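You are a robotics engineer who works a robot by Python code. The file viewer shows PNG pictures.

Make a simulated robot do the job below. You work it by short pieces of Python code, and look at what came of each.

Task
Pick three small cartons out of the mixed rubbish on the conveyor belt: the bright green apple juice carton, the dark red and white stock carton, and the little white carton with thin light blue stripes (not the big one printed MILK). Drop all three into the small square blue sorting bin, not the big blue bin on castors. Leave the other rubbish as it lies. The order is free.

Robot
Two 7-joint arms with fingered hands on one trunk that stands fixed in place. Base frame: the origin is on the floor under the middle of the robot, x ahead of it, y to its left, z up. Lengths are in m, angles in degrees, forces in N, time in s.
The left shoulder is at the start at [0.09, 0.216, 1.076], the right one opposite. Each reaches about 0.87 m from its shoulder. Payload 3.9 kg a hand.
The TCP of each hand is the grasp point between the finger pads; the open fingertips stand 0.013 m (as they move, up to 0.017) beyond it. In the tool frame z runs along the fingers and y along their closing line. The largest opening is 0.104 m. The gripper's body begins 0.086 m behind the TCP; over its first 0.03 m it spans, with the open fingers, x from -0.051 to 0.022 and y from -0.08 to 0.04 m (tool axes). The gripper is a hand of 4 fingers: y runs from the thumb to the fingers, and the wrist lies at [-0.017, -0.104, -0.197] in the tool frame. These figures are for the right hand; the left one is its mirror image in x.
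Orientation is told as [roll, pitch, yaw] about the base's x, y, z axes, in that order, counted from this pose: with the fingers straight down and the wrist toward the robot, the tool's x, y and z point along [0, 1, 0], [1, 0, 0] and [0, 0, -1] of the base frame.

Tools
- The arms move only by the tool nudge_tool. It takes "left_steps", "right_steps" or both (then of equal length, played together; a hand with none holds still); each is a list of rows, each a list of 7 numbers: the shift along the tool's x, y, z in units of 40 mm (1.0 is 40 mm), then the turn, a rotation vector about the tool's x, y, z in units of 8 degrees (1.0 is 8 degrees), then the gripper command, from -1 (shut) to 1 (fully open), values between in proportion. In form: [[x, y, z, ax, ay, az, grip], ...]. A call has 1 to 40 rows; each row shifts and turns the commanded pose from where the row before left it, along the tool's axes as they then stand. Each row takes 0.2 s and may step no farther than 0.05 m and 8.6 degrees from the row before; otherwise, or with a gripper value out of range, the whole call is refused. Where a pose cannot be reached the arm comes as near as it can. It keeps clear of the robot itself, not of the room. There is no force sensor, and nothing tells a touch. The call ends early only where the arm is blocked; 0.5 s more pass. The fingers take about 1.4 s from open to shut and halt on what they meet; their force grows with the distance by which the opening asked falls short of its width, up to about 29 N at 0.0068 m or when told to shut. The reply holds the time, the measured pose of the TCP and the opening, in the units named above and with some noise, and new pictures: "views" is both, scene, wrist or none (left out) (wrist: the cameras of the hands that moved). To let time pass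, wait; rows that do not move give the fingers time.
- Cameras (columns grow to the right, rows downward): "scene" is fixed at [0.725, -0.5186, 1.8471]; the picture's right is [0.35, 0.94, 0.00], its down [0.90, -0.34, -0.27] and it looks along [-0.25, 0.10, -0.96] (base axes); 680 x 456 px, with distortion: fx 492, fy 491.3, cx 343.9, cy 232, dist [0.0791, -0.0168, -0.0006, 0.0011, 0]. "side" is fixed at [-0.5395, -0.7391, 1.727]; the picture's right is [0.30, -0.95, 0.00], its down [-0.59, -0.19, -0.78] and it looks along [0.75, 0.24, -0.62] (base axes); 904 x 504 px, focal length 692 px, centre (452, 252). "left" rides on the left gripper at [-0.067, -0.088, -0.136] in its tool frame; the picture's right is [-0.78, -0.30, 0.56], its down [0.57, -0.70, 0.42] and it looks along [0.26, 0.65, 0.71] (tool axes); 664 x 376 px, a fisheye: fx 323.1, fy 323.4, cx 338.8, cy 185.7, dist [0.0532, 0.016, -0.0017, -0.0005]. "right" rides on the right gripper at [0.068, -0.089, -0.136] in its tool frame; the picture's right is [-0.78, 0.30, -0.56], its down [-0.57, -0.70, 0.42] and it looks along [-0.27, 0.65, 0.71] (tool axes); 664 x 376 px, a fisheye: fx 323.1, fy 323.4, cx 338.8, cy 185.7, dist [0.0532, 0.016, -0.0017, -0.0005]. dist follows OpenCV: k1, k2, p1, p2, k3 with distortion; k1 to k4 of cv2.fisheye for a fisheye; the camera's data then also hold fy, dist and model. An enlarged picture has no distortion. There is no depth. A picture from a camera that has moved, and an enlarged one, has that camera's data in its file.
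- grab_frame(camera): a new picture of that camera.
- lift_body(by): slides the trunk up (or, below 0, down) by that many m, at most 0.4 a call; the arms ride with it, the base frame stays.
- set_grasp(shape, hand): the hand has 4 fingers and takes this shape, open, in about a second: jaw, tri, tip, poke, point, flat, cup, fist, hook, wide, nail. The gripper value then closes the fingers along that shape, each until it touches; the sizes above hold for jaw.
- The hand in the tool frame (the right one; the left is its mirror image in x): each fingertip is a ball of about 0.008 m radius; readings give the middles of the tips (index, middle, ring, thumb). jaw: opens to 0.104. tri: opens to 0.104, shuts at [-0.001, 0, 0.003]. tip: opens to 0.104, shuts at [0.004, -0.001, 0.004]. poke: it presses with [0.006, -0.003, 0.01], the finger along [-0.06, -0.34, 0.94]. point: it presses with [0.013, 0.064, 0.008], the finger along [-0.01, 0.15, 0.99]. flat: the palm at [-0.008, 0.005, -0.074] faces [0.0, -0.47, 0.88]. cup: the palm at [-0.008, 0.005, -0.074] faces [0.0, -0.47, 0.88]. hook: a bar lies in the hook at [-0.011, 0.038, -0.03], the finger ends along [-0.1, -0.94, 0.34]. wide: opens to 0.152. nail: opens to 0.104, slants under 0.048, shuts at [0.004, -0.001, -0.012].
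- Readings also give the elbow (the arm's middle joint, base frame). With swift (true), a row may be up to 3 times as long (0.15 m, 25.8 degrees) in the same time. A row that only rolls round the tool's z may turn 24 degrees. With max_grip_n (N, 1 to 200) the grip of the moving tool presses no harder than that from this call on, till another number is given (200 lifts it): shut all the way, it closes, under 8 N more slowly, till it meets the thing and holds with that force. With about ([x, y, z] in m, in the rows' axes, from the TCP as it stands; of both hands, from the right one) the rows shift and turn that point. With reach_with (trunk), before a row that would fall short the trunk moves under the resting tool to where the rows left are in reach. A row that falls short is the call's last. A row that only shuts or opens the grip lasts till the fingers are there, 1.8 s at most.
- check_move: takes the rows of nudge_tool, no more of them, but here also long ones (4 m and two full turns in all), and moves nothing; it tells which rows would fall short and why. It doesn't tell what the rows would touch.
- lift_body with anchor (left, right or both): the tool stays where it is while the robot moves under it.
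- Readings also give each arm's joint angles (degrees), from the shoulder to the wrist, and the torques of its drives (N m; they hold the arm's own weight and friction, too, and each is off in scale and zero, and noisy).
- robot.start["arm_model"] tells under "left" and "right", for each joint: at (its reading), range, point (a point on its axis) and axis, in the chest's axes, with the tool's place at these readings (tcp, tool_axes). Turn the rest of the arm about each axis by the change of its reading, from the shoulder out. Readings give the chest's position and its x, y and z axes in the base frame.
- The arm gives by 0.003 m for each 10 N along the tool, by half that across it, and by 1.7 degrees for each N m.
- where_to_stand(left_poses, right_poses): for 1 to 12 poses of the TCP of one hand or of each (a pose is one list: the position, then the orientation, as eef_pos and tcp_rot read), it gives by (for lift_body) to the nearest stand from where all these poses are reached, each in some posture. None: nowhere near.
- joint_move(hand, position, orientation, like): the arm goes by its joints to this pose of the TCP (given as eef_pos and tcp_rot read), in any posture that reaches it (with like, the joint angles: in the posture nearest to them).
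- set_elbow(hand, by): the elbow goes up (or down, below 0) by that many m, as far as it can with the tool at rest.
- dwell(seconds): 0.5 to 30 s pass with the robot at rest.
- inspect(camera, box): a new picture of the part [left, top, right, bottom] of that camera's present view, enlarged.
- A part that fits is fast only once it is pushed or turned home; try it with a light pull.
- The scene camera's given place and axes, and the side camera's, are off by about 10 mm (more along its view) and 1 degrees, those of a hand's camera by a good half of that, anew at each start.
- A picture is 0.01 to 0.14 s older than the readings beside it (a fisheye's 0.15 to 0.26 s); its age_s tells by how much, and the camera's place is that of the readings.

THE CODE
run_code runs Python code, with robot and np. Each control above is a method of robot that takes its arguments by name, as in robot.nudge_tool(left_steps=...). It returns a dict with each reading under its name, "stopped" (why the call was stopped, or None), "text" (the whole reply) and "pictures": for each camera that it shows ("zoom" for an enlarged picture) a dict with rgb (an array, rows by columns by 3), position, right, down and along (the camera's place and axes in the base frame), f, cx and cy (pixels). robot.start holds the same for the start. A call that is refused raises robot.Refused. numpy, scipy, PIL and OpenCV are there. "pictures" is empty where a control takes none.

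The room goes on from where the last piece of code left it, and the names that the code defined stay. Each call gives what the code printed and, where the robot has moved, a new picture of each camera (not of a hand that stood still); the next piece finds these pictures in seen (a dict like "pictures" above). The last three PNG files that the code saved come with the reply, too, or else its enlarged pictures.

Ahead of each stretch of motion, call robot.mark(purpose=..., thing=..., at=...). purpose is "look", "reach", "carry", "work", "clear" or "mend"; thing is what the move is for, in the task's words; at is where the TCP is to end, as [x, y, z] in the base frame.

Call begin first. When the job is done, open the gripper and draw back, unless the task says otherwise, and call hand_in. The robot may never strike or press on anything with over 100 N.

Request:
begin()

```text
The code runs in /workdir/runs/start0.
t: 0.0
left_eef_pos: [0.6057, -0.0274, 1.1099]
left_tcp_rot: [0.0, -0.1, 0.0]
left_gripper_width: 0.1037
left_shape: jaw
left_fingertips: [[-0.0119, 0.059, 0.003], [0.0108, 0.0601, 0.003], [0.035, 0.0601, -0.0012], [0.0002, -0.0598, 0.0013]]
left_joint angles: [104.0, 39.5, -57.4, 70.2, -108.7, 93.6, -129.7]
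left_joint torques: [16.73, 5.78, 9.44, -0.92, 0.16, -0.51, 0.05]
left_elbow: [0.3574, 0.2716, 1.1834]
right_eef_pos: [0.4106, -0.4475, 0.9741]
right_tcp_rot: [-0.1, 0.0, 0.0]
right_gripper_width: 0.1035
right_shape: jaw
right_fingertips: [[0.0119, 0.0589, 0.0028], [-0.0106, 0.0589, 0.0039], [-0.0346, 0.0592, 0.0002], [-0.0001, -0.0602, 0.0013]]
right_joint angles: [-24.9, 69.3, 51.7, 132.9, 80.5, -86.8, 20.7]
right_joint torques: [2.3, 9.38, 9.32, -0.35, -1.27, 0.52, -0.01]
right_elbow: [0.0091, -0.4998, 0.9803]
trunk travel left (down, up): [-0.505, 0.435]
chest position: [0.0003, -0.0003, 1.0517]
chest axes: [[1.0, -0.0002, -0.0001], [0.0002, 1.0, 0.0001], [0.0001, -0.0001, 1.0]]
at 0 s; pictures: scene, right, left, side
```

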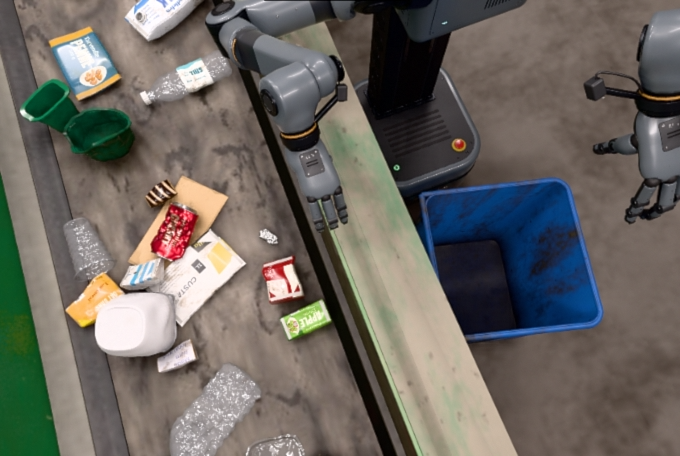

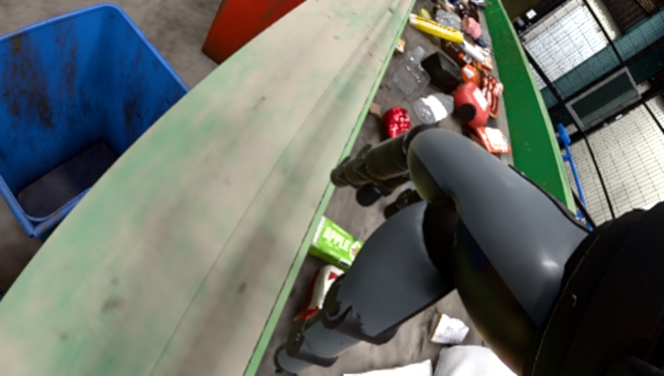

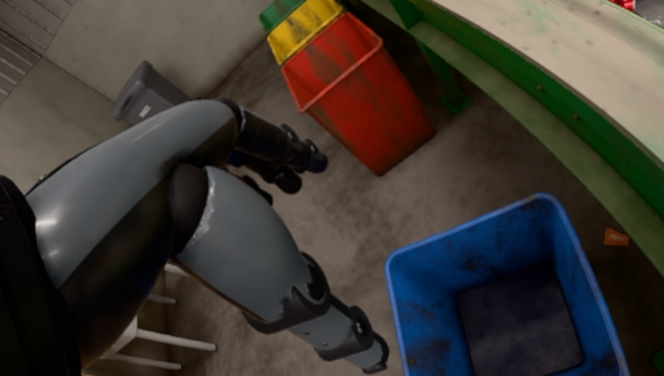

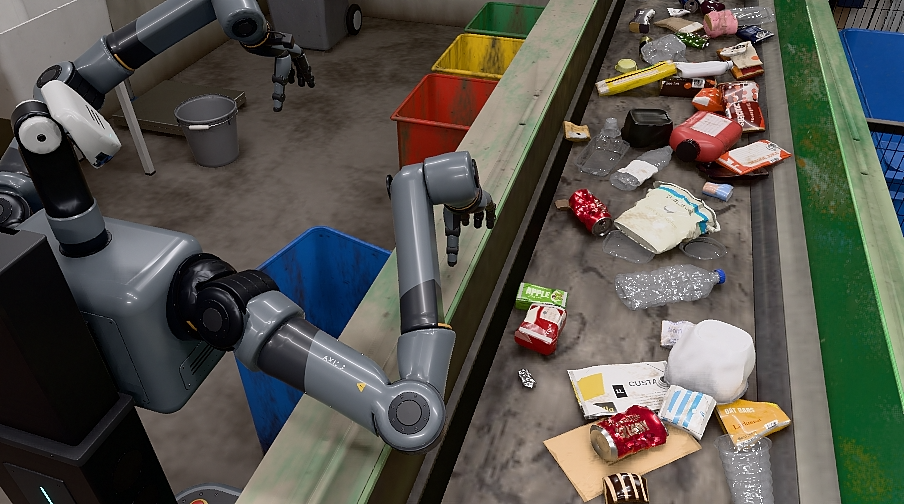

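```python
import numpy as np, json
from PIL import Image
print({k:(v if k not in('pictures','text') else '...') for k,v in robot.start.items()})
for k,p in robot.start['pictures'].items():
    print(k,{a:(b if a!='rgb' else b.shape) for a,b in p.items()})
z1=robot.inspect(camera='scene',box=[235,240,355,350])
z2=robot.inspect(camera='scene',box=[85,220,215,340])
z3=robot.inspect(camera='side',box=[490,265,600,375])
print(z1.keys()); print({a:(b if a!='rgb' else b.shape) for a,b in z1['pictures']['zoom'].items()})
```

```text
{'stopped': None, 'text': '...', 't': 0.0, 'left_eef_pos': [0.6057, -0.0274, 1.1099], 'left_tcp_rot': [0.0, -0.1, 0.0], 'left_gripper_width': 0.1037, 'left_shape': 'jaw', 'left_fingertips': [[-0.0119, 0.059, 0.003], [0.0108, 0.0601, 0.003], [0.035, 0.0601, -0.0012], [0.0002, -0.0598, 0.0013]], 'left_joint angles': [104.0, 39.5, -57.4, 70.2, -108.7, 93.6, -129.7], 'left_joint torques': [16.73, 5.78, 9.44, -0.92, 0.16, -0.51, 0.05], 'left_elbow': [0.3574, 0.2716, 1.1834], 'right_eef_pos': [0.4106, -0.4475, 0.9741], 'right_tcp_rot': [-0.1, 0.0, 0.0], 'right_gripper_width': 0.1035, 'right_shape': 'jaw', 'right_fingertips': [[0.0119, 0.0589, 0.0028], [-0.0106, 0.0589, 0.0039], [-0.0346, 0.0592, 0.0002], [-0.0001, -0.0602, 0.0013]], 'right_joint angles': [-24.9, 69.3, 51.7, 132.9, 80.5, -86.8, 20.7], 'right_joint torques': [2.3, 9.38, 9.32, -0.35, -1.27, 0.52, -0.01], 'right_elbow': [0.0091, -0.4998, 0.9803], 'trunk travel left (down, up)': [-0.505, 0.435], 'chest position': [0.0003, -0.0003, 1.0517], 'chest axes': [[1.0, -0.0002, -0.0001], [0.0002, 1.0, 0.0001], [0.0001, -0.0001, 1.0]], 'pictures': '...', 'arm_model': {'left': {'at': [104.04, 39.45, -57.35, 70.22, -108.67, 93.58, -129.73], 'range': [[-66.0, 170.0], [-23.0, 147.0], [-147.0, 147.0], [2.0,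 144.0], [-164.0, 164.0], [-115.0, 115.0], [-172.0, 172.0]], 'point': [[0.0698, 0.1537, 0.0001], [0.0898, 0.2157, 0.0244], [0.1676, 0.2413, 0.0528], [0.3547, 0.2737, 0.1291], [0.4295, 0.2076, 0.1822], [0.5011, -0.0096, 0.2543], [0.5342, -0.0097, 0.2103]], 'axis': [[0.0, -0.9554, -0.2954], [-0.2428, -0.2866, 0.9268], [-0.8977, -0.2957, -0.3266], [0.4027, -0.2503, -0.8804], [-0.4719, 0.7674, -0.434], [0.6142, 0.6393, 0.4627], [-0.6018, 0.0002, 0.7986]], 'slides': [False, False, False, False, False, False, False], 'tcp': [0.6055, -0.0265, 0.0577], 'tool_axes': [[0.0, 1.0, -0.0002], [1.0, 0.0, 0.0], [0.0, -0.0002, -1.0]]}, 'right': {'at': [-24.94, 69.26, 51.65, 132.95, 80.46, -86.82, 20.72], 'range': [[-66.0, 170.0], [-23.0, 147.0], [-147.0, 147.0], [2.0, 144.0], [-164.0, 164.0], [-115.0, 115.0], [-172.0, 172.0]], 'point': [[0.0698, -0.1534, 0.0001], [0.0612, -0.2223, 0.0019], [0.0387, -0.302, -0.024], [0.0108, -0.499, -0.0719], [0.1068, -0.488, -0.0132], [0.3048, -0.4637, 0.1199], [0.3379, -0.4637, 0.076]], 'axis': [[0.0, -0.9553, 0.2957], [-0.9068, 0.1246, 0.4026], [-0.2591, -0.9183, -0.2993], [-0.505, -0.1354, 0.8525], [0.7792, 0.3533, 0.5177], [0.2824, -0.9353, 0.2132], [0.6019, -0.0002, -0.7985]], 'slides': [False, False, False, False, False, False, False], 'tcp': [0.4093, -0.4469, -0.0766], 'tool_axes': [[0.0002, 1.0, -0.0002], [1.0, -0.0002, 0.0002], [0.0002, -0.0002, -1.0]]}}}
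scene {'position': array([ 0.725 , -0.5186,  1.8471]), 'right': array([0.3528, 0.9357, 0.    ]), 'down': array([ 0.9004, -0.3395, -0.2722]), 'along': array([-0.2547,  0.096 , -0.9622]), 'f': 492.0, 'cx': 343.9, 'cy': 232.0, 'fy': 491.3, 'dist': array([ 0.0791, -0.0168, -0.0006,  0.0011,  0.    ]), 'model': 'radial', 'age_s': 0.049, 'rgb': (456, 680, 3)}
right {'position': array([ 0.3204, -0.3797,  1.1111]), 'right': array([ 0.2962, -0.7757,  0.5573]), 'down': array([-0.701 , -0.5728, -0.4248]), 'along': array([ 0.6488, -0.2648, -0.7134]), 'f': 323.1, 'cx': 338.8, 'cy': 185.7, 'fy': 323.4, 'dist': array([ 0.0532,  0.016 , -0.0017, -0.0005]), 'model': 'fisheye', 'age_s': 0.247, 'rgb': (376, 664, 3)}
left {'position': array([ 0.5167, -0.0946,  1.2448]), 'right': array([-0.2967, -0.7756, -0.5572]), 'down': array([-0.7015,  0.5729, -0.4239]), 'along': array([ 0.648 ,  0.2652, -0.7141]), 'f': 323.1, 'cx': 338.8, 'cy': 185.7, 'fy': 323.4, 'dist': array([ 0.0532,  0.016 , -0.0017, -0.0005]), 'model': 'fisheye', 'age_s': 0.244, 'rgb': (376, 664, 3)}
side {'position': array([-0.5395, -0.7391,  1.727 ]), 'right': array([ 0.3041, -0.9526,  0.    ]), 'down': array([-0.5904, -0.1885, -0.7848]), 'along': array([ 0.7476,  0.2386, -0.6198]), 'f': 692.4, 'cx': 452.0, 'cy': 252.0, 'age_s': 0.023, 'rgb': (504, 904, 3)}
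dict_keys(['stopped', 'text', '4.15 times; it has an f, cx and cy of its own', 'pictures'])
{'position': array([ 0.725 , -0.5186,  1.8471]), 'right': array([0.3528, 0.9357, 0.    ]), 'down': array([ 0.9004, -0.3395, -0.2722]), 'along': array([-0.2547,  0.096 , -0.9622]), 'f': 2044.1, 'cx': 542.5, 'cy': -33.5, 'age_s': 0.049, 'rgb': (455, 680, 3)}
at 0 s; pictures: 002_zoom.png, 003_zoom.png, 004_zoom.png
```

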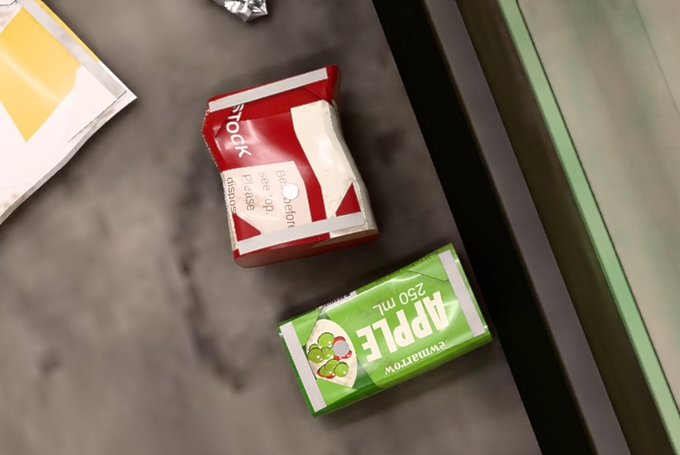

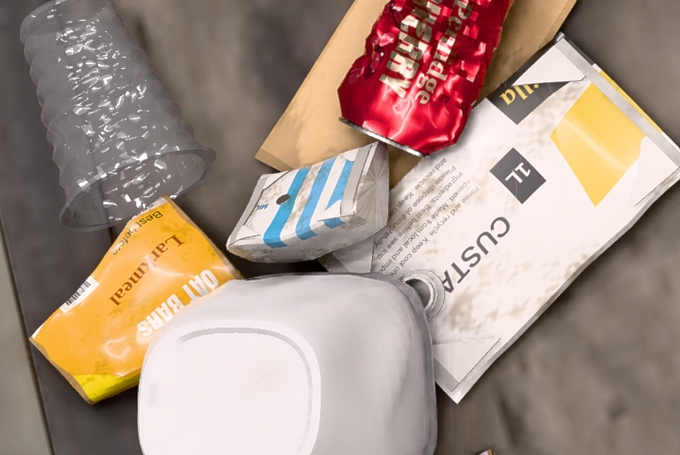

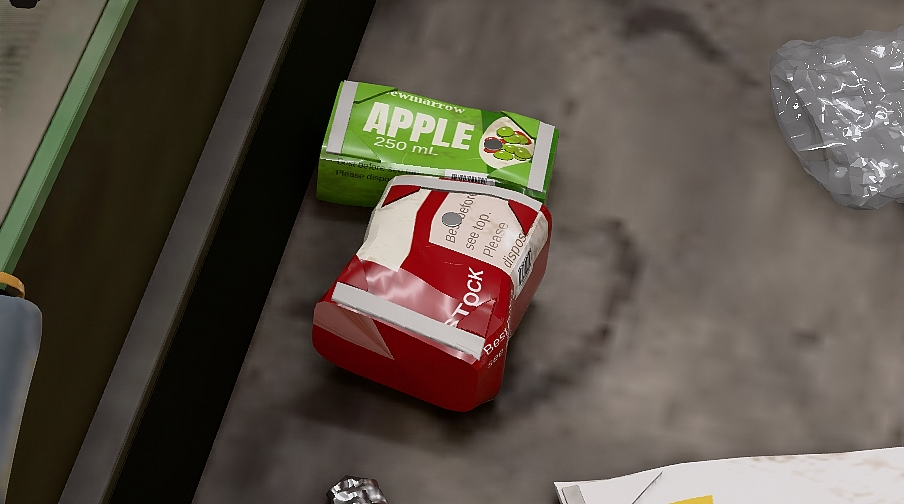

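```python
z4=robot.inspect(camera='side',box=[630,355,750,465])
z5=robot.inspect(camera='scene',box=[105,240,185,310])
z6=robot.inspect(camera='scene',box=[135,320,215,390])
```

```text
at 0 s; pictures: 005_zoom.png, 006_zoom.png, 007_zoom.png
```

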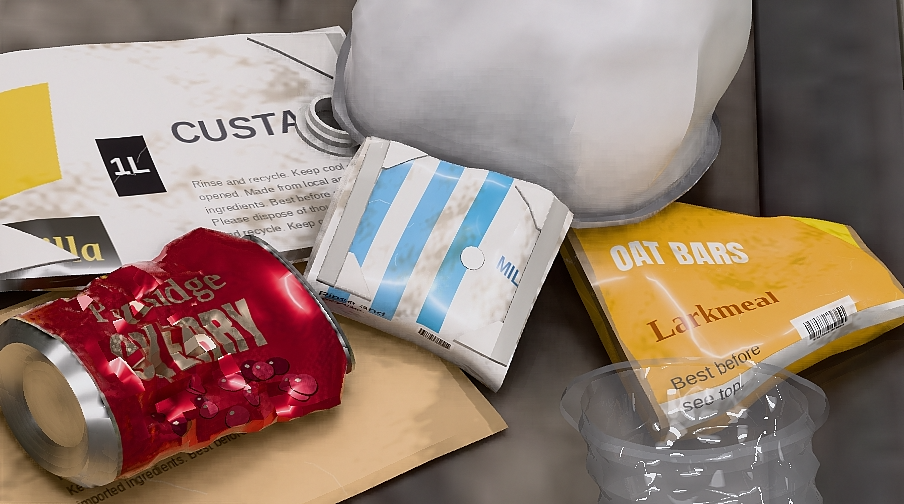

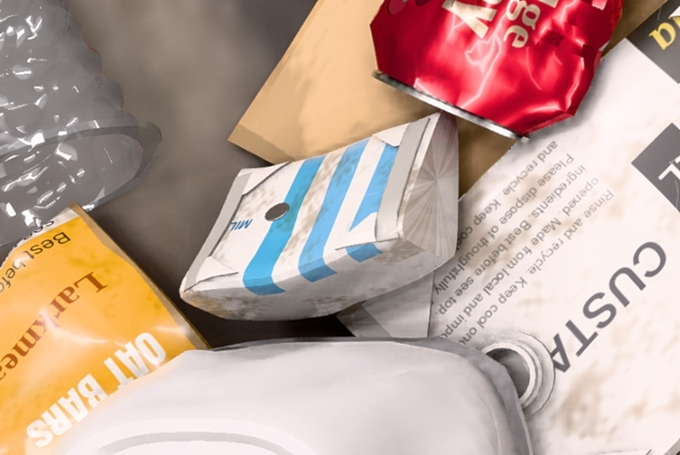

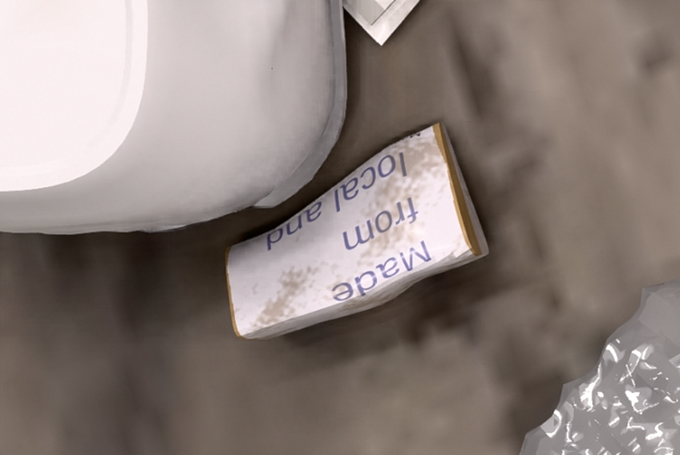

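```python
z7=robot.inspect(camera='scene',box=[110,0,230,80])
z8=robot.inspect(camera='side',box=[595,165,755,275])
z9=robot.inspect(camera='side',box=[580,0,800,140])
```

```text
at 0 s; pictures: 008_zoom.png, 009_zoom.png, 010_zoom.png
```

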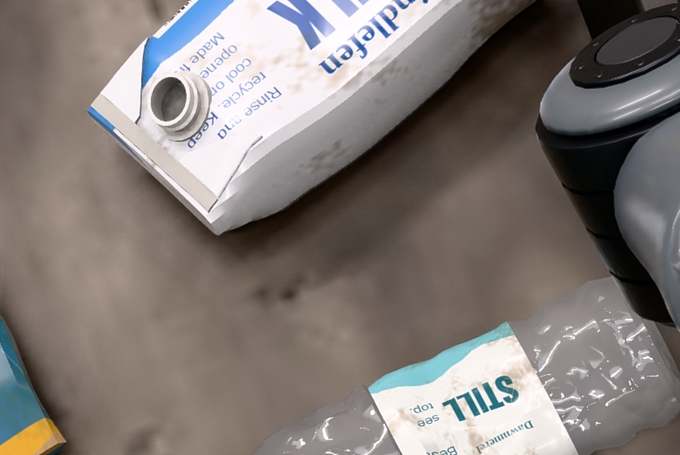

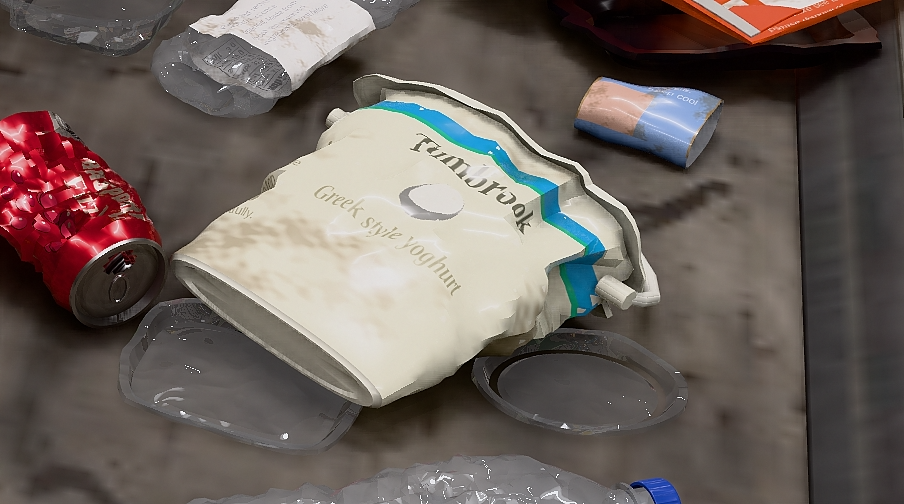

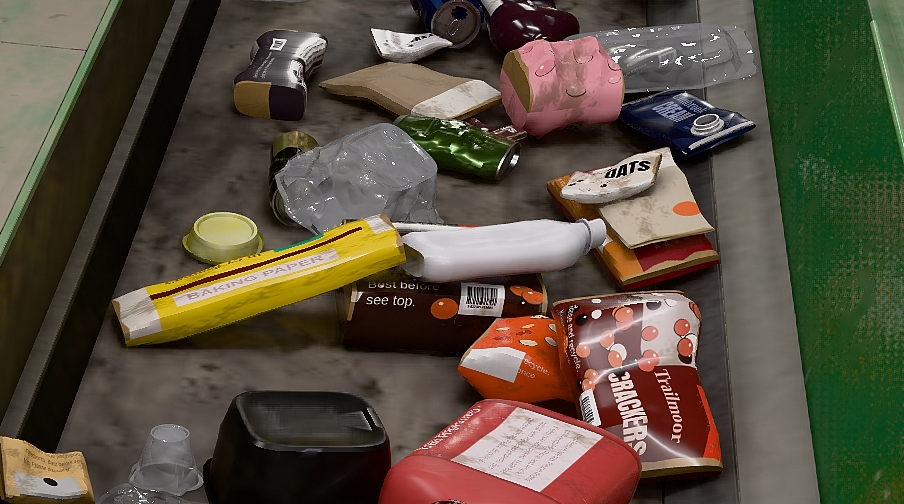

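```python
import cv2
def ray(p,u,v):
    f=p['f']; fy=p.get('fy',f)
    K=np.array([[f,0,p['cx']],[0,fy,p['cy']],[0,0,1.]])
    pt=np.array([[[u,v]]],float)
    if p.get('model')=='fisheye':
        x,y=cv2.fisheye.undistortPoints(pt,K,np.array(p['dist'],float))[0,0]
    elif 'dist' in p:
        x,y=cv2.undistortPoints(pt,K,np.array(p['dist'],float))[0,0]
    else:
        x,y=(u-p['cx'])/f,(v-p['cy'])/fy
    d=x*np.array(p['right'])+y*np.array(p['down'])+np.array(p['along'])
    return np.array(p['position'],float),d/np.linalg.norm(d)
def proj(p,X):
    X=np.atleast_2d(np.array(X,float))-p['position']
    C=np.stack([X@p['right'],X@p['down'],X@p['along']],1)
    f=p['f']; fy=p.get('fy',f)
    K=np.array([[f,0,p['cx']],[0,fy,p['cy']],[0,0,1.]])
    if p.get('model')=='fisheye':
        return cv2.fisheye.projectPoints(C[None],np.zeros(3),np.zeros(3),K,np.array(p['dist'],float))[0][0]
    d=np.array(p['dist'],float) if 'dist' in p else np.zeros(5)
    return cv2.projectPoints(C,np.zeros(3),np.zeros(3),K,d)[0][:,0]
def tri(*obs):
    A=np.zeros((3,3));b=np.zeros(3);rs=[ray(*o) for o in obs]
    for o,d in rs:
        M=np.eye(3)-np.outer(d,d);A+=M;b+=M@o
    X=np.linalg.solve(A,b)
    return X,[float(np.linalg.norm(np.cross(X-o,d))) for o,d in rs]
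def onz(p,u,v,z):
    o,d=ray(p,u,v); return o+d*(z-o[2])/d[2]
Z=lambda z:z['pictures']['zoom']
S0=robot.start['pictures']
np.set_printoptions(precision=4,suppress=True,linewidth=160)
pairs={'apple dot':((Z(z1),341,348),(Z(z3),493,144)),
'stock dot':((Z(z1),290,191),(Z(z3),452,219)),
'stripe dot':((Z(z5),277,211),(Z(z4),473,258)),
'custard 1L':((Z(z2),517,174),(Z(z4),130,167)),
'brown corner':((Z(z5),228,139),(Z(z4),507,427)),
'apple c1':((Z(z1),450,243),(Z(z3),321,152)),
'apple c2':((Z(z1),491,335),(Z(z3),342,81)),
'apple c3':((Z(z1),312,416),(Z(z3),558,127)),
'stock c1':((Z(z1),326,68),(Z(z3),332,300)),
'stock c2':((Z(z1),211,104),(Z(z3),480,356)),
'bin far-left':((S0['scene'],601,320),(S0['side'],320,227)),
}
for k,v in pairs.items(): print(k,*tri(*v))
za=robot.inspect(camera='scene',box=[285,170,375,245])
zb=robot.inspect(camera='side',box=[425,190,515,275])
zc=robot.inspect(camera='side',box=[250,30,340,120])
```

```text
apple dot [ 0.5917 -0.5973  0.7201] [0.012475435276459914, 0.01247543527646013]
stock dot [ 0.5058 -0.5935  0.7476] [0.01199248276846899, 0.011992482768469148]
stripe dot [ 0.3517 -0.8992  0.7288] [0.012618523542361013, 0.012618523542360809]
custard 1L [ 0.3802 -0.7667  0.7047] [0.012181105196119488, 0.012181105196119327]
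brown corner [ 0.306  -0.9221  0.6899] [0.012459386316294164, 0.012459386316294216]
apple c1 [ 0.5594 -0.5218  0.7228] [0.012066779601287726, 0.012066779601287662]
apple c2 [ 0.6142 -0.5186  0.721 ] [0.0126324131305334, 0.012632413130533496]
apple c3 [ 0.6197 -0.6241  0.714 ] [0.01224575681594519, 0.01224575681594545]
stock c1 [ 0.4465 -0.553   0.7411] [0.011908044602020693, 0.011908044602020815]
stock c2 [ 0.4409 -0.6202  0.7321] [0.01234336276117955, 0.01234336276117933]
bin far-left [0.8309 0.1012 0.5921] [0.017493289391881408, 0.017493289391881228]
at 0 s; pictures: 011_zoom.png, 012_zoom.png, 013_zoom.png
```

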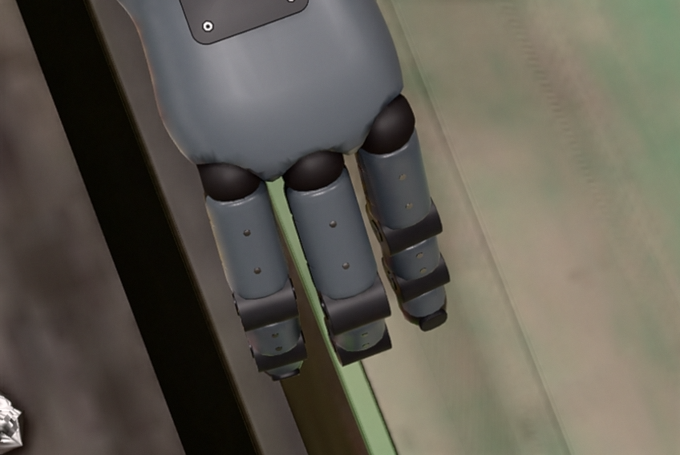

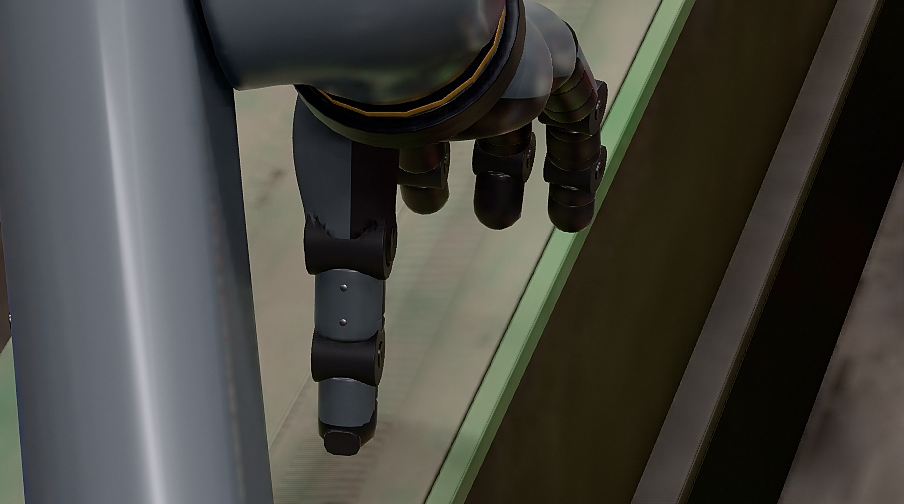

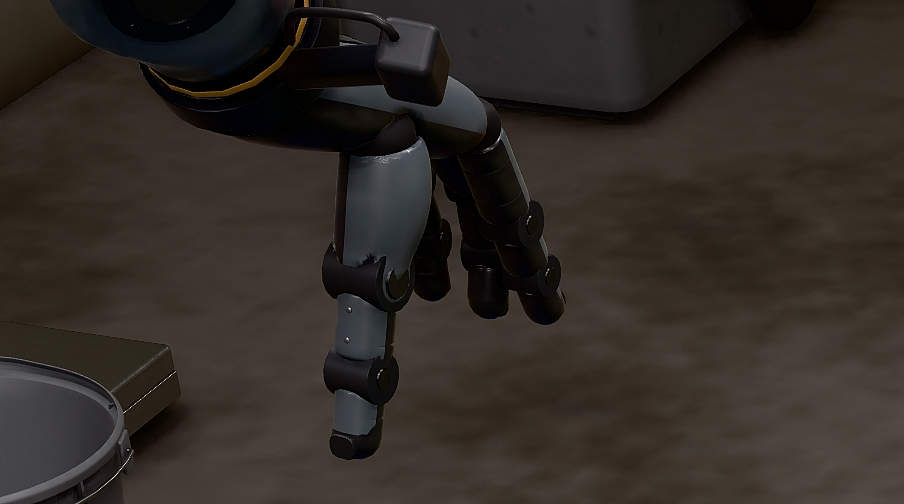

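```python
from scipy.spatial.transform import Rotation as Rot
R0=np.array([[0,1,0],[1,0,0],[0,0,-1.]]).T
def Rof(rpy): return Rot.from_euler('xyz',rpy,degrees=True).as_matrix()@R0
def rpyof(R): return Rot.from_matrix(R@R0.T).as_euler('xyz',degrees=True)
def tips(r,h):
    return np.array(r[h+'_eef_pos'])+np.array(r[h+'_fingertips'])@Rof(r[h+'_tcp_rot']).T
tr=tips(robot.start,'right'); tl=tips(robot.start,'left')
print(tr,tl)
print('scene R',proj(Z(za),tr)); print('side R',proj(Z(zb),tr)); print('side L',proj(Z(zc),tl)); print('scene L',proj(S0['scene'],tl))
zd=robot.inspect(camera='scene',box=[580,120,680,235])
print('scene L',proj(Z(zd),tl))
ze=robot.inspect(camera='right',box=[280,200,400,330])
zf=robot.inspect(camera='right',box=[330,280,530,376])
```

```text
[[ 0.4695 -0.4356  0.9713]
 [ 0.4695 -0.4581  0.9702]
 [ 0.4698 -0.4821  0.974 ]
 [ 0.3504 -0.4476  0.9728]] [[ 0.6647 -0.0393  1.107 ]
 [ 0.6658 -0.0166  1.107 ]
 [ 0.6658  0.0076  1.1112]
 [ 0.5459 -0.0272  1.1085]]
scene R [[383.5828 311.7104]
 [314.7628 337.5244]
 [240.5793 361.5886]
 [216.1931 -14.346 ]]
side R [[401.4922 177.9434]
 [469.8905 193.3933]
 [544.0991 196.8412]
 [321.1859 407.0441]]
side L [[528.7049 291.466 ]
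 [475.5144 282.4261]
 [416.1811 263.665 ]
 [342.2355 420.3654]]
scene L [[622.2795 221.7928]
 [636.278  217.421 ]
 [652.4915 211.2241]
 [592.0865 152.583 ]]
scene L [[402.0109 403.0289]
 [454.7585 385.9119]
 [515.4681 361.7279]
 [285.385  128.7777]]
at 0 s; pictures: 014_zoom.png, 015_zoom.png, 016_zoom.png
```

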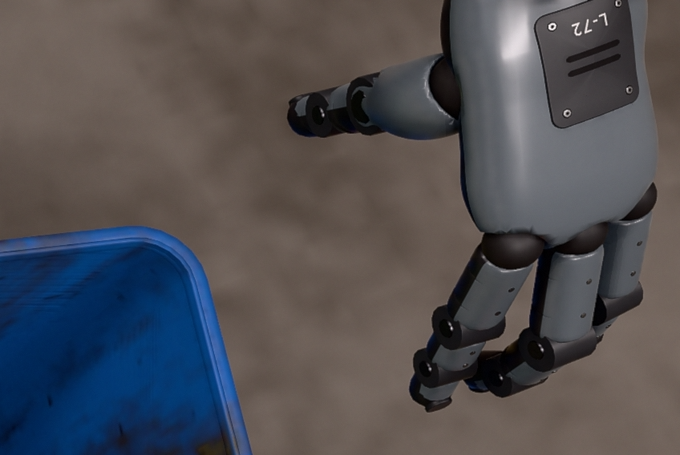

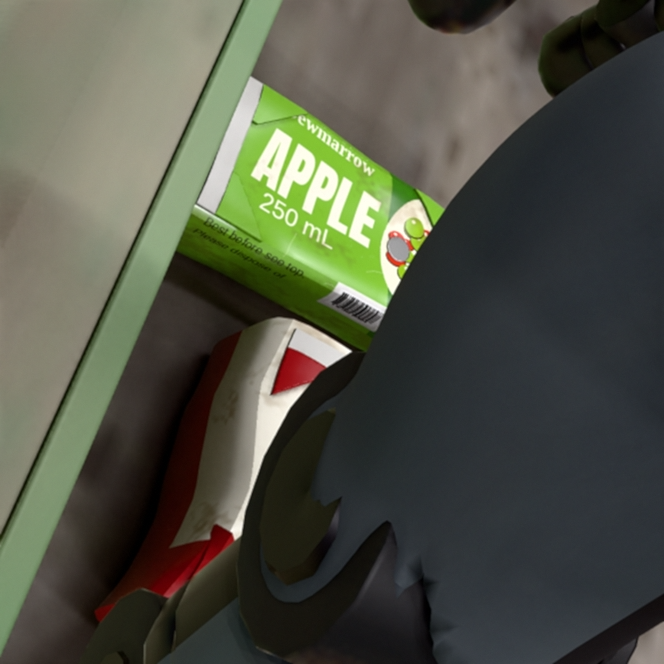

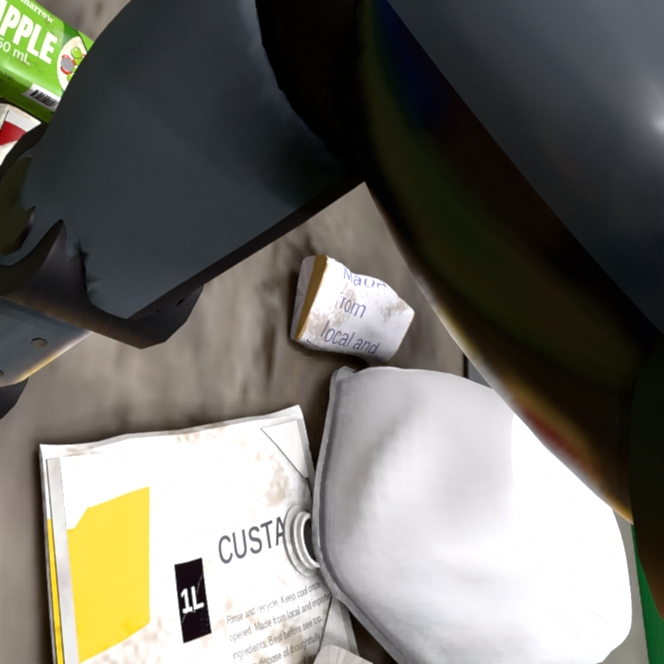

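```python
from scipy.optimize import least_squares
CAL={c:np.zeros(6) for c in('scene','side','right','left')}
def corr(p,c,cal=None,basep=None):
    # c: camera name ; offsets in camera-mount frame
    x=(cal or CAL)[c]
    B=np.stack([p['right'],p['down'],p['along']],1)
    Bm=B if basep is None else np.stack([basep['right'],basep['down'],basep['along']],1)
    dR=Bm@Rot.from_rotvec(x[3:]).as_matrix()@Bm.T
    q=dict(p); B2=dR@B
    q['position']=np.array(p['position'])+Bm@x[:3]
    q['right'],q['down'],q['along']=B2.T
    return q
print({a:(b if a!='rgb' else b.shape) for a,b in Z(ze).items()})
# obs: (cam, picture, basepic, u,v, sigma_rad_px)
def O(c,p,u,v,s=1.0,base=None): return (c,p,base if base is not None else S0[c],u,v,s)
known=[(tr[0],O('side',Z(zb),425,192,4)),(tr[1],O('side',Z(zb),497,207,4)),(tr[2],O('side',Z(zb),571,210,4)),(tr[3],O('side',Z(zb),346,428,4)),
(tl[0],O('side',Z(zc),543,303,4)),(tl[1],O('side',Z(zc),488,298,4)),(tl[2],O('side',Z(zc),432,281,4)),(tl[3],O('side',Z(zc),356,436,4)),
(tr[0],O('scene',Z(za),424,303,5)),(tr[2],O('scene',Z(za),280,355,5)),
(tl[3],O('scene',Z(zd),307,116,4)),(tl[0],O('scene',Z(zd),431,389,4))]
feat={
'apple dot':[O('scene',Z(z1),341,348,1.5),O('side',Z(z3),493,144,1.5),O('right',Z(ze),398,249,2)],
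'stock dot':[O('scene',Z(z1),290,191,1.5),O('side',Z(z3),452,219,1.5)],
'stripe dot':[O('scene',Z(z5),277,211,1.5),O('side',Z(z4),473,258,1.5)],
'custard 1L':[O('scene',Z(z2),517,174,2),O('side',Z(z4),130,167,2),O('right',Z(zf),192,600,2)],
'brown corner':[O('scene',Z(z5),228,139,2),O('side',Z(z4),507,427,2)],
'custard corner':[O('scene',Z(z6),382,45,2),O('side',Z(z4),341,27,3),O('right',Z(zf),299,406,2)],
'custard corner2':[O('scene',Z(z1),136,97,2),O('side',Z(z3),555,483,2),O('right',Z(zf),40,445,2)],
'apple c2':[O('scene',Z(z1),491,335,4),O('side',Z(z3),342,81,4),O('right',Z(ze),252,77,5)],
'bin FL':[O('scene',S0['scene'],601,320,2),O('side',S0['side'],320,227,3),O('left',S0['left'],390,258,3)],
}
def fit():
    names=list(feat); cams=list(CAL)
    x0=np.concatenate([np.zeros(24)]+[tri(*[(o[1],o[3],o[4]) for o in feat[n]])[0] for n in names])
    def res(x,verbose=False):
        cal={c:x[6*i:6*i+6] for i,c in enumerate(cams)}
        r=[]
        for c in cams:
            k=1 if c in('scene','side') else .55
            r+=list(cal[c][:3]/(k*np.array([.007,.007,.012])))+list(cal[c][3:]/(k*np.radians(.7)))
        for X,o in known:
            e=(proj(corr(o[1],o[0],cal,o[2]),X)[0]-o[3:5]); r+=list(e/o[5])
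            if verbose: print('known',o[0],e)
        for j,n in enumerate(names):
            X=x[24+3*j:27+3*j]
            for o in feat[n]:
                e=(proj(corr(o[1],o[0],cal,o[2]),X)[0]-o[3:5]); r+=list(e/o[5])
                if verbose: print(n,o[0],e,X)
        return np.array(r)
    s=least_squares(res,x0,x_scale=0.01,loss='soft_l1',f_scale=2); res(s.x,True)
    for i,c in enumerate(cams): CAL[c]=s.x[6*i:6*i+6]; print(c,CAL[c][:3],np.degrees(CAL[c][3:]))
    cov=np.linalg.inv(s.jac.T@s.jac); print(np.sqrt(np.diag(cov))[24:].reshape(-1,3))
fit()
```

```text
{'position': array([ 0.3204, -0.3797,  1.1111]), 'right': array([ 0.2962, -0.7757,  0.5573]), 'down': array([-0.701 , -0.5728, -0.4248]), 'along': array([ 0.6488, -0.2648, -0.7134]), 'f': 1532.2, 'cx': 325.3, 'cy': -67.9, 'age_s': 0.247, 'rgb': (664, 664, 3)}
known side [ 1.3266 -0.0856]
known side [-1.7158  0.0303]
known side [-0.9667  0.0594]
known side [ 1.1886 -3.8691]
known side [-0.0504  3.0012]
known side [ 1.5542 -0.6689]
known side [-2.0634 -2.0342]
known side [0.5541 1.4063]
known scene [-3.0698  0.4214]
known scene [-1.1361 -0.8092]
known scene [ 3.3479 -0.2469]
known scene [-1.5214  0.0774]
apple dot scene [0.387  0.0165] [ 0.5885 -0.5985  0.7275]
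apple dot side [-0.0338  0.1708] [ 0.5885 -0.5985  0.7275]
apple dot right [0.4196 0.1461] [ 0.5885 -0.5985  0.7275]
stock dot scene [ 0.1047 -0.0581] [ 0.503  -0.5946  0.7553]
stock dot side [0.0986 0.006 ] [ 0.503  -0.5946  0.7553]
stripe dot scene [-0.278   0.1231] [ 0.3493 -0.8971  0.7386]
stripe dot side [-0.345   0.0435] [ 0.3493 -0.8971  0.7386]
custard 1L scene [1.0028 0.53  ] [ 0.3782 -0.7658  0.7135]
custard 1L side [-0.0463  0.2299] [ 0.3782 -0.7658  0.7135]
custard 1L right [0.6346 0.4101] [ 0.3782 -0.7658  0.7135]
brown corner scene [ 0.5796 -0.2543] [ 0.304  -0.9195  0.7004]
brown corner side [ 0.6831 -0.0877] [ 0.304  -0.9195  0.7004]
custard corner scene [-0.3847  0.2616] [ 0.4966 -0.8432  0.6995]
custard corner side [-1.3294 -0.0466] [ 0.4966 -0.8432  0.6995]
custard corner right [-0.0592  0.1878] [ 0.4966 -0.8432  0.6995]
custard corner2 scene [ 0.2291 -0.3265] [ 0.4096 -0.6624  0.704 ]
custard corner2 side [-0.117   0.4362] [ 0.4096 -0.6624  0.704 ]
custard corner2 right [ 0.6098 -0.3713] [ 0.4096 -0.6624  0.704 ]
apple c2 scene [-4.5918 -1.4787] [ 0.6097 -0.5224  0.7303]
apple c2 side [ 3.084  -0.9277] [ 0.6097 -0.5224  0.7303]
apple c2 right [-5.4879 -4.1517] [ 0.6097 -0.5224  0.7303]
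bin FL scene [-0.4542  0.5502] [0.8306 0.0992 0.5965]
bin FL side [-1.7034 -0.9931] [0.8306 0.0992 0.5965]
bin FL left [0.3533 0.3787] [0.8306 0.0992 0.5965]
scene [-0.0074  0.0006 -0.0023] [-0.1223 -0.2614  0.4101]
side [-0.0004 -0.0044  0.0081] [ 0.0194 -0.3353  0.3881]
right [ 0.006  -0.0045 -0.0097] [ 0.1712  0.4311 -0.4561]
left [ 0.0002  0.0003 -0.0003] [-0.0357  0.033  -0.0018]
[[0.0018 0.0015 0.0027]
 [0.0017 0.0013 0.0024]
 [0.002  0.0022 0.0029]
 [0.002  0.0018 0.0029]
 [0.0022 0.0024 0.0033]
 [0.002  0.0022 0.0033]
 [0.0019 0.0016 0.0028]
 [0.0025 0.0018 0.0035]
 [0.0059 0.0069 0.0124]]
at 0 s; pictures: none, as the robot has not moved
```

```python
def C(z,c):
    p=Z(z) if 'pictures' in z else z
    return corr(p,c,None,S0[c]) if c in('scene','side') else corr(p,c)
a1=robot.inspect(camera='scene',box=[270,285,345,350])
a2=robot.inspect(camera='side',box=[505,270,580,325])
a3=robot.inspect(camera='scene',box=[245,245,320,315])
```

```text
at 0 s; pictures: 017_zoom.png, 018_zoom.png, 019_zoom.png
```

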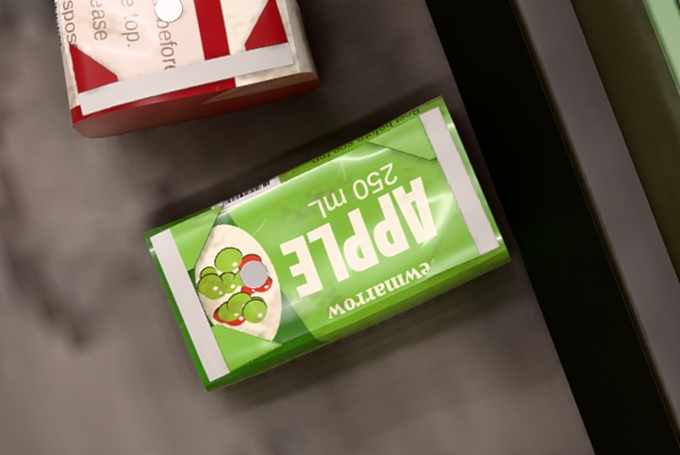

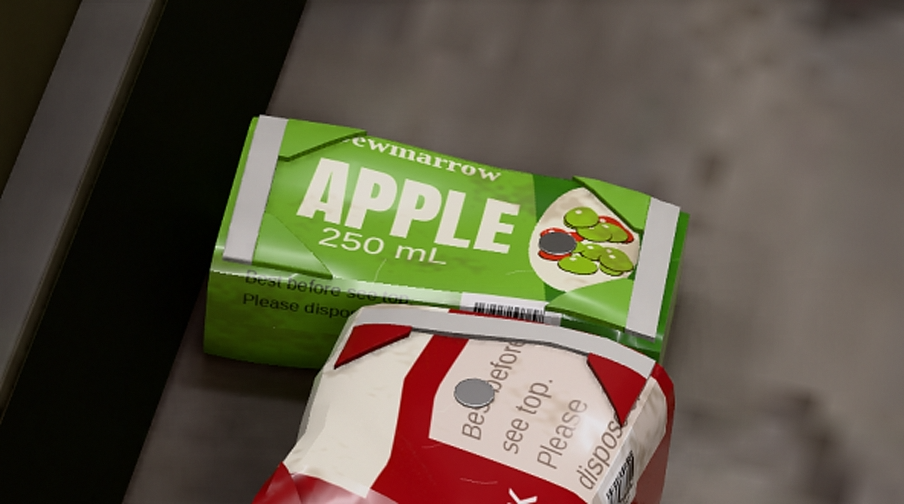

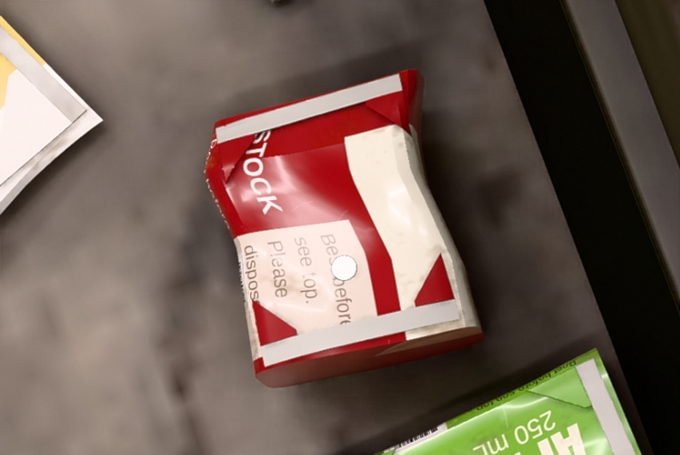

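```python
a4=robot.inspect(camera='side',box=[500,295,585,365])
a5=robot.inspect(camera='side',box=[645,375,730,445])
a6=robot.inspect(camera='scene',box=[400,160,620,360])
```

```text
at 0 s; pictures: 020_zoom.png, 021_zoom.png, 022_zoom.png
```

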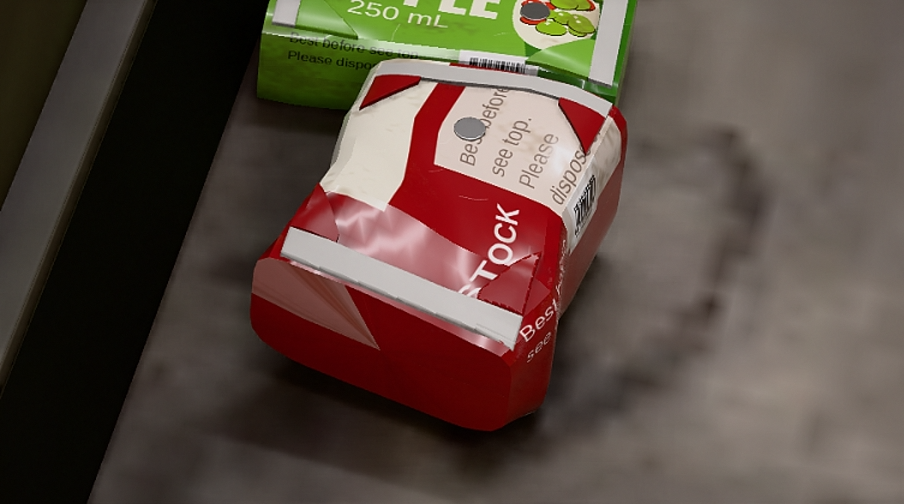

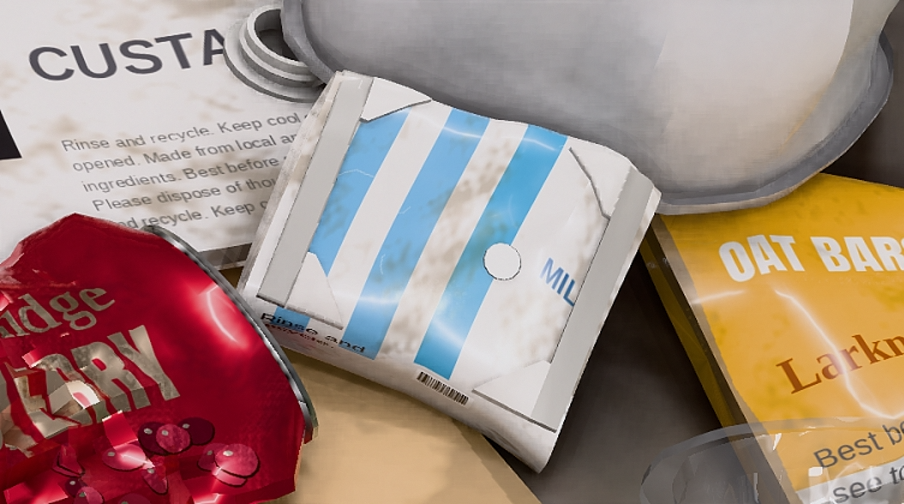

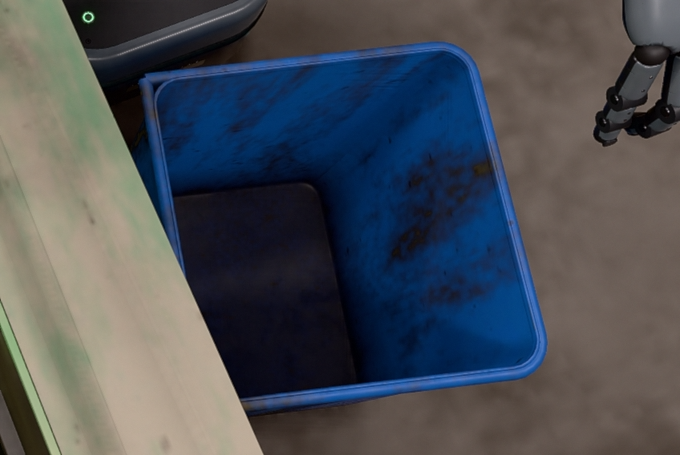

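```python
A1,A2,A3,A4,A5,A6=C(a1,'scene'),C(a2,'side'),C(a3,'scene'),C(a4,'side'),C(a5,'side'),C(a6,'scene')
Z5,Z2,Z4=C(z5,'scene'),C(z2,'scene'),C(z4,'side')
SC,SD=C(S0['scene'],'scene'),C(S0['side'],'side')
def T(n,*o):
    X,e=tri(*o); print(n,X,np.round(e,4)); return X
T('apple seamL near',(A1,429,111),(A2,238,260))
T('apple seamL far',(A1,489,252),(A2,273,118))
T('apple seamR near',(A1,160,232),(A2,641,334))
T('apple seamR far',(A1,220,377),(A2,666,205))
for u,v in[(443,96),(511,259),(210,392),(144,234)]: print('apple outline',onz(A1,u,v,.728),onz(A1,u,v,.70))
print('apple bottom near-left',onz(A2,204,352,.695),onz(A2,204,352,.69))
T('stock seam near L',(A3,401,82),(A4,286,242))
T('stock seam near R',(A3,217,134),(A4,518,331))
T('stock seam far L',(A3,457,310),(A4,381,68))
T('stock seam far R',(A3,263,355),(A4,609,107))
for u,v in[(420,70),(424,170),(483,335),(270,388),(253,370),(235,240),(205,172),(215,122)]: print('stock outline',onz(A3,u,v,.745),onz(A3,u,v,.71))
print('stock bottom',onz(A4,262,340,.695),onz(A4,497,430,.695))
T('stripe seam L far',(Z5,386,240),(A5,355,80))
T('stripe seam L near',(Z5,420,122),(A5,270,298))
T('stripe seam R far',(Z5,186,284),(A5,643,177))
T('stripe seam R near',(Z5,246,174),(A5,545,425))
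T('stripe c near R',(Z5,243,169),(A5,541,472))
T('stripe c far R',(Z5,179,293),(A5,661,195))
T('stripe c near L',(Z5,441,112),(A5,238,290))
T('stripe c far L',(Z5,405,240),(A5,335,72))
T('oat corner',(Z2,165,197),(Z4,672,445))
T('can rim',(Z5,372,74),(Z4,352,368))
T('can rim2',(Z5,527,140),(Z4,245,235))
for u,v in[(146,76),(460,45),(545,372),(245,412)]: print('bin',onz(A6,u,v,.597))
```

```text
apple seamL near [ 0.5598 -0.5288  0.7278] [0.0002 0.0002]
apple seamL far [ 0.6092 -0.526   0.73  ] [0.0003 0.0003]
apple seamR near [ 0.5649 -0.6229  0.7255] [0.0002 0.0002]
apple seamR far [ 0.6146 -0.6201  0.7224] [0. 0.]
apple outline [ 0.5569 -0.5227  0.728 ] [ 0.5528 -0.5226  0.7   ]
apple outline [ 0.6136 -0.5205  0.728 ] [ 0.6109 -0.5204  0.7   ]
apple outline [ 0.6184 -0.6241  0.728 ] [ 0.6158 -0.6266  0.7   ]
apple outline [ 0.564  -0.6275  0.728 ] [ 0.5601 -0.6301  0.7   ]
apple bottom near-left [ 0.5617 -0.522   0.695 ] [ 0.567  -0.5209  0.69  ]
stock seam near L [ 0.4475 -0.5548  0.7508] [0.0002 0.0002]
stock seam near R [ 0.44   -0.6218  0.7435] [0.0002 0.0002]
stock seam far L [ 0.5295 -0.5637  0.7463] [0.0002 0.0002]
stock seam far R [ 0.522  -0.6305  0.7561] [0.0003 0.0003]
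stock outline [ 0.4443 -0.5471  0.745 ] [ 0.4355 -0.5478  0.71  ]
stock outline [ 0.4787 -0.5577  0.745 ] [ 0.4709 -0.5588  0.71  ]
stock outline [ 0.5407 -0.558   0.745 ] [ 0.5349 -0.559   0.71  ]
stock outline [ 0.5315 -0.6326  0.745 ] [ 0.5255 -0.636   0.71  ]
stock outline [ 0.5236 -0.6361  0.745 ] [ 0.5172 -0.6396  0.71  ]
stock outline [ 0.4784 -0.6275  0.745 ] [ 0.4706 -0.6307  0.71  ]
stock outline [ 0.4518 -0.6297  0.745 ] [ 0.4432 -0.633   0.71  ]
stock outline [ 0.4361 -0.6207  0.745 ] [ 0.4269 -0.6237  0.71  ]
stock bottom [ 0.4629 -0.5473  0.695 ] [ 0.4483 -0.6184  0.695 ]
stripe seam L far [ 0.3793 -0.8572  0.7586] [0.0008 0.0008]
stripe seam L near [ 0.3318 -0.8452  0.7257] [0.0003 0.0003]
stripe seam R far [ 0.3692 -0.9261  0.7577] [0.0003 0.0003]
stripe seam R near [ 0.3233 -0.9132  0.7127] [0.0003 0.0003]
stripe c near R [ 0.3175 -0.9158  0.7026] [0.001 0.001]
stripe c far R [ 0.3696 -0.9313  0.7523] [0.0001 0.0001]
stripe c near L [ 0.3312 -0.8372  0.7265] [0.0001 0.0001]
stripe c far L [ 0.3813 -0.8519  0.7575] [0.0003 0.0003]
oat corner [ 0.3101 -0.9776  0.7044] [0.0007 0.0007]
can rim [ 0.3038 -0.8601  0.7129] [0.0006 0.0006]
can rim2 [ 0.3502 -0.8133  0.7204] [0.0003 0.0003]
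bin [ 0.3673 -0.1729  0.597 ]
bin [0.4657 0.1906 0.597 ]
bin [0.8412 0.0976 0.597 ]
bin [ 0.7625 -0.227   0.597 ]
at 0 s; pictures: none, as the robot has not moved
```

```python
g1=robot.inspect(camera='scene',box=[290,250,440,400])
g2=robot.inspect(camera='side',box=[400,230,560,380])
g3=robot.inspect(camera='side',box=[640,300,790,450])
```

```text
at 0 s; pictures: 023_zoom.png, 024_zoom.png, 025_zoom.png
```

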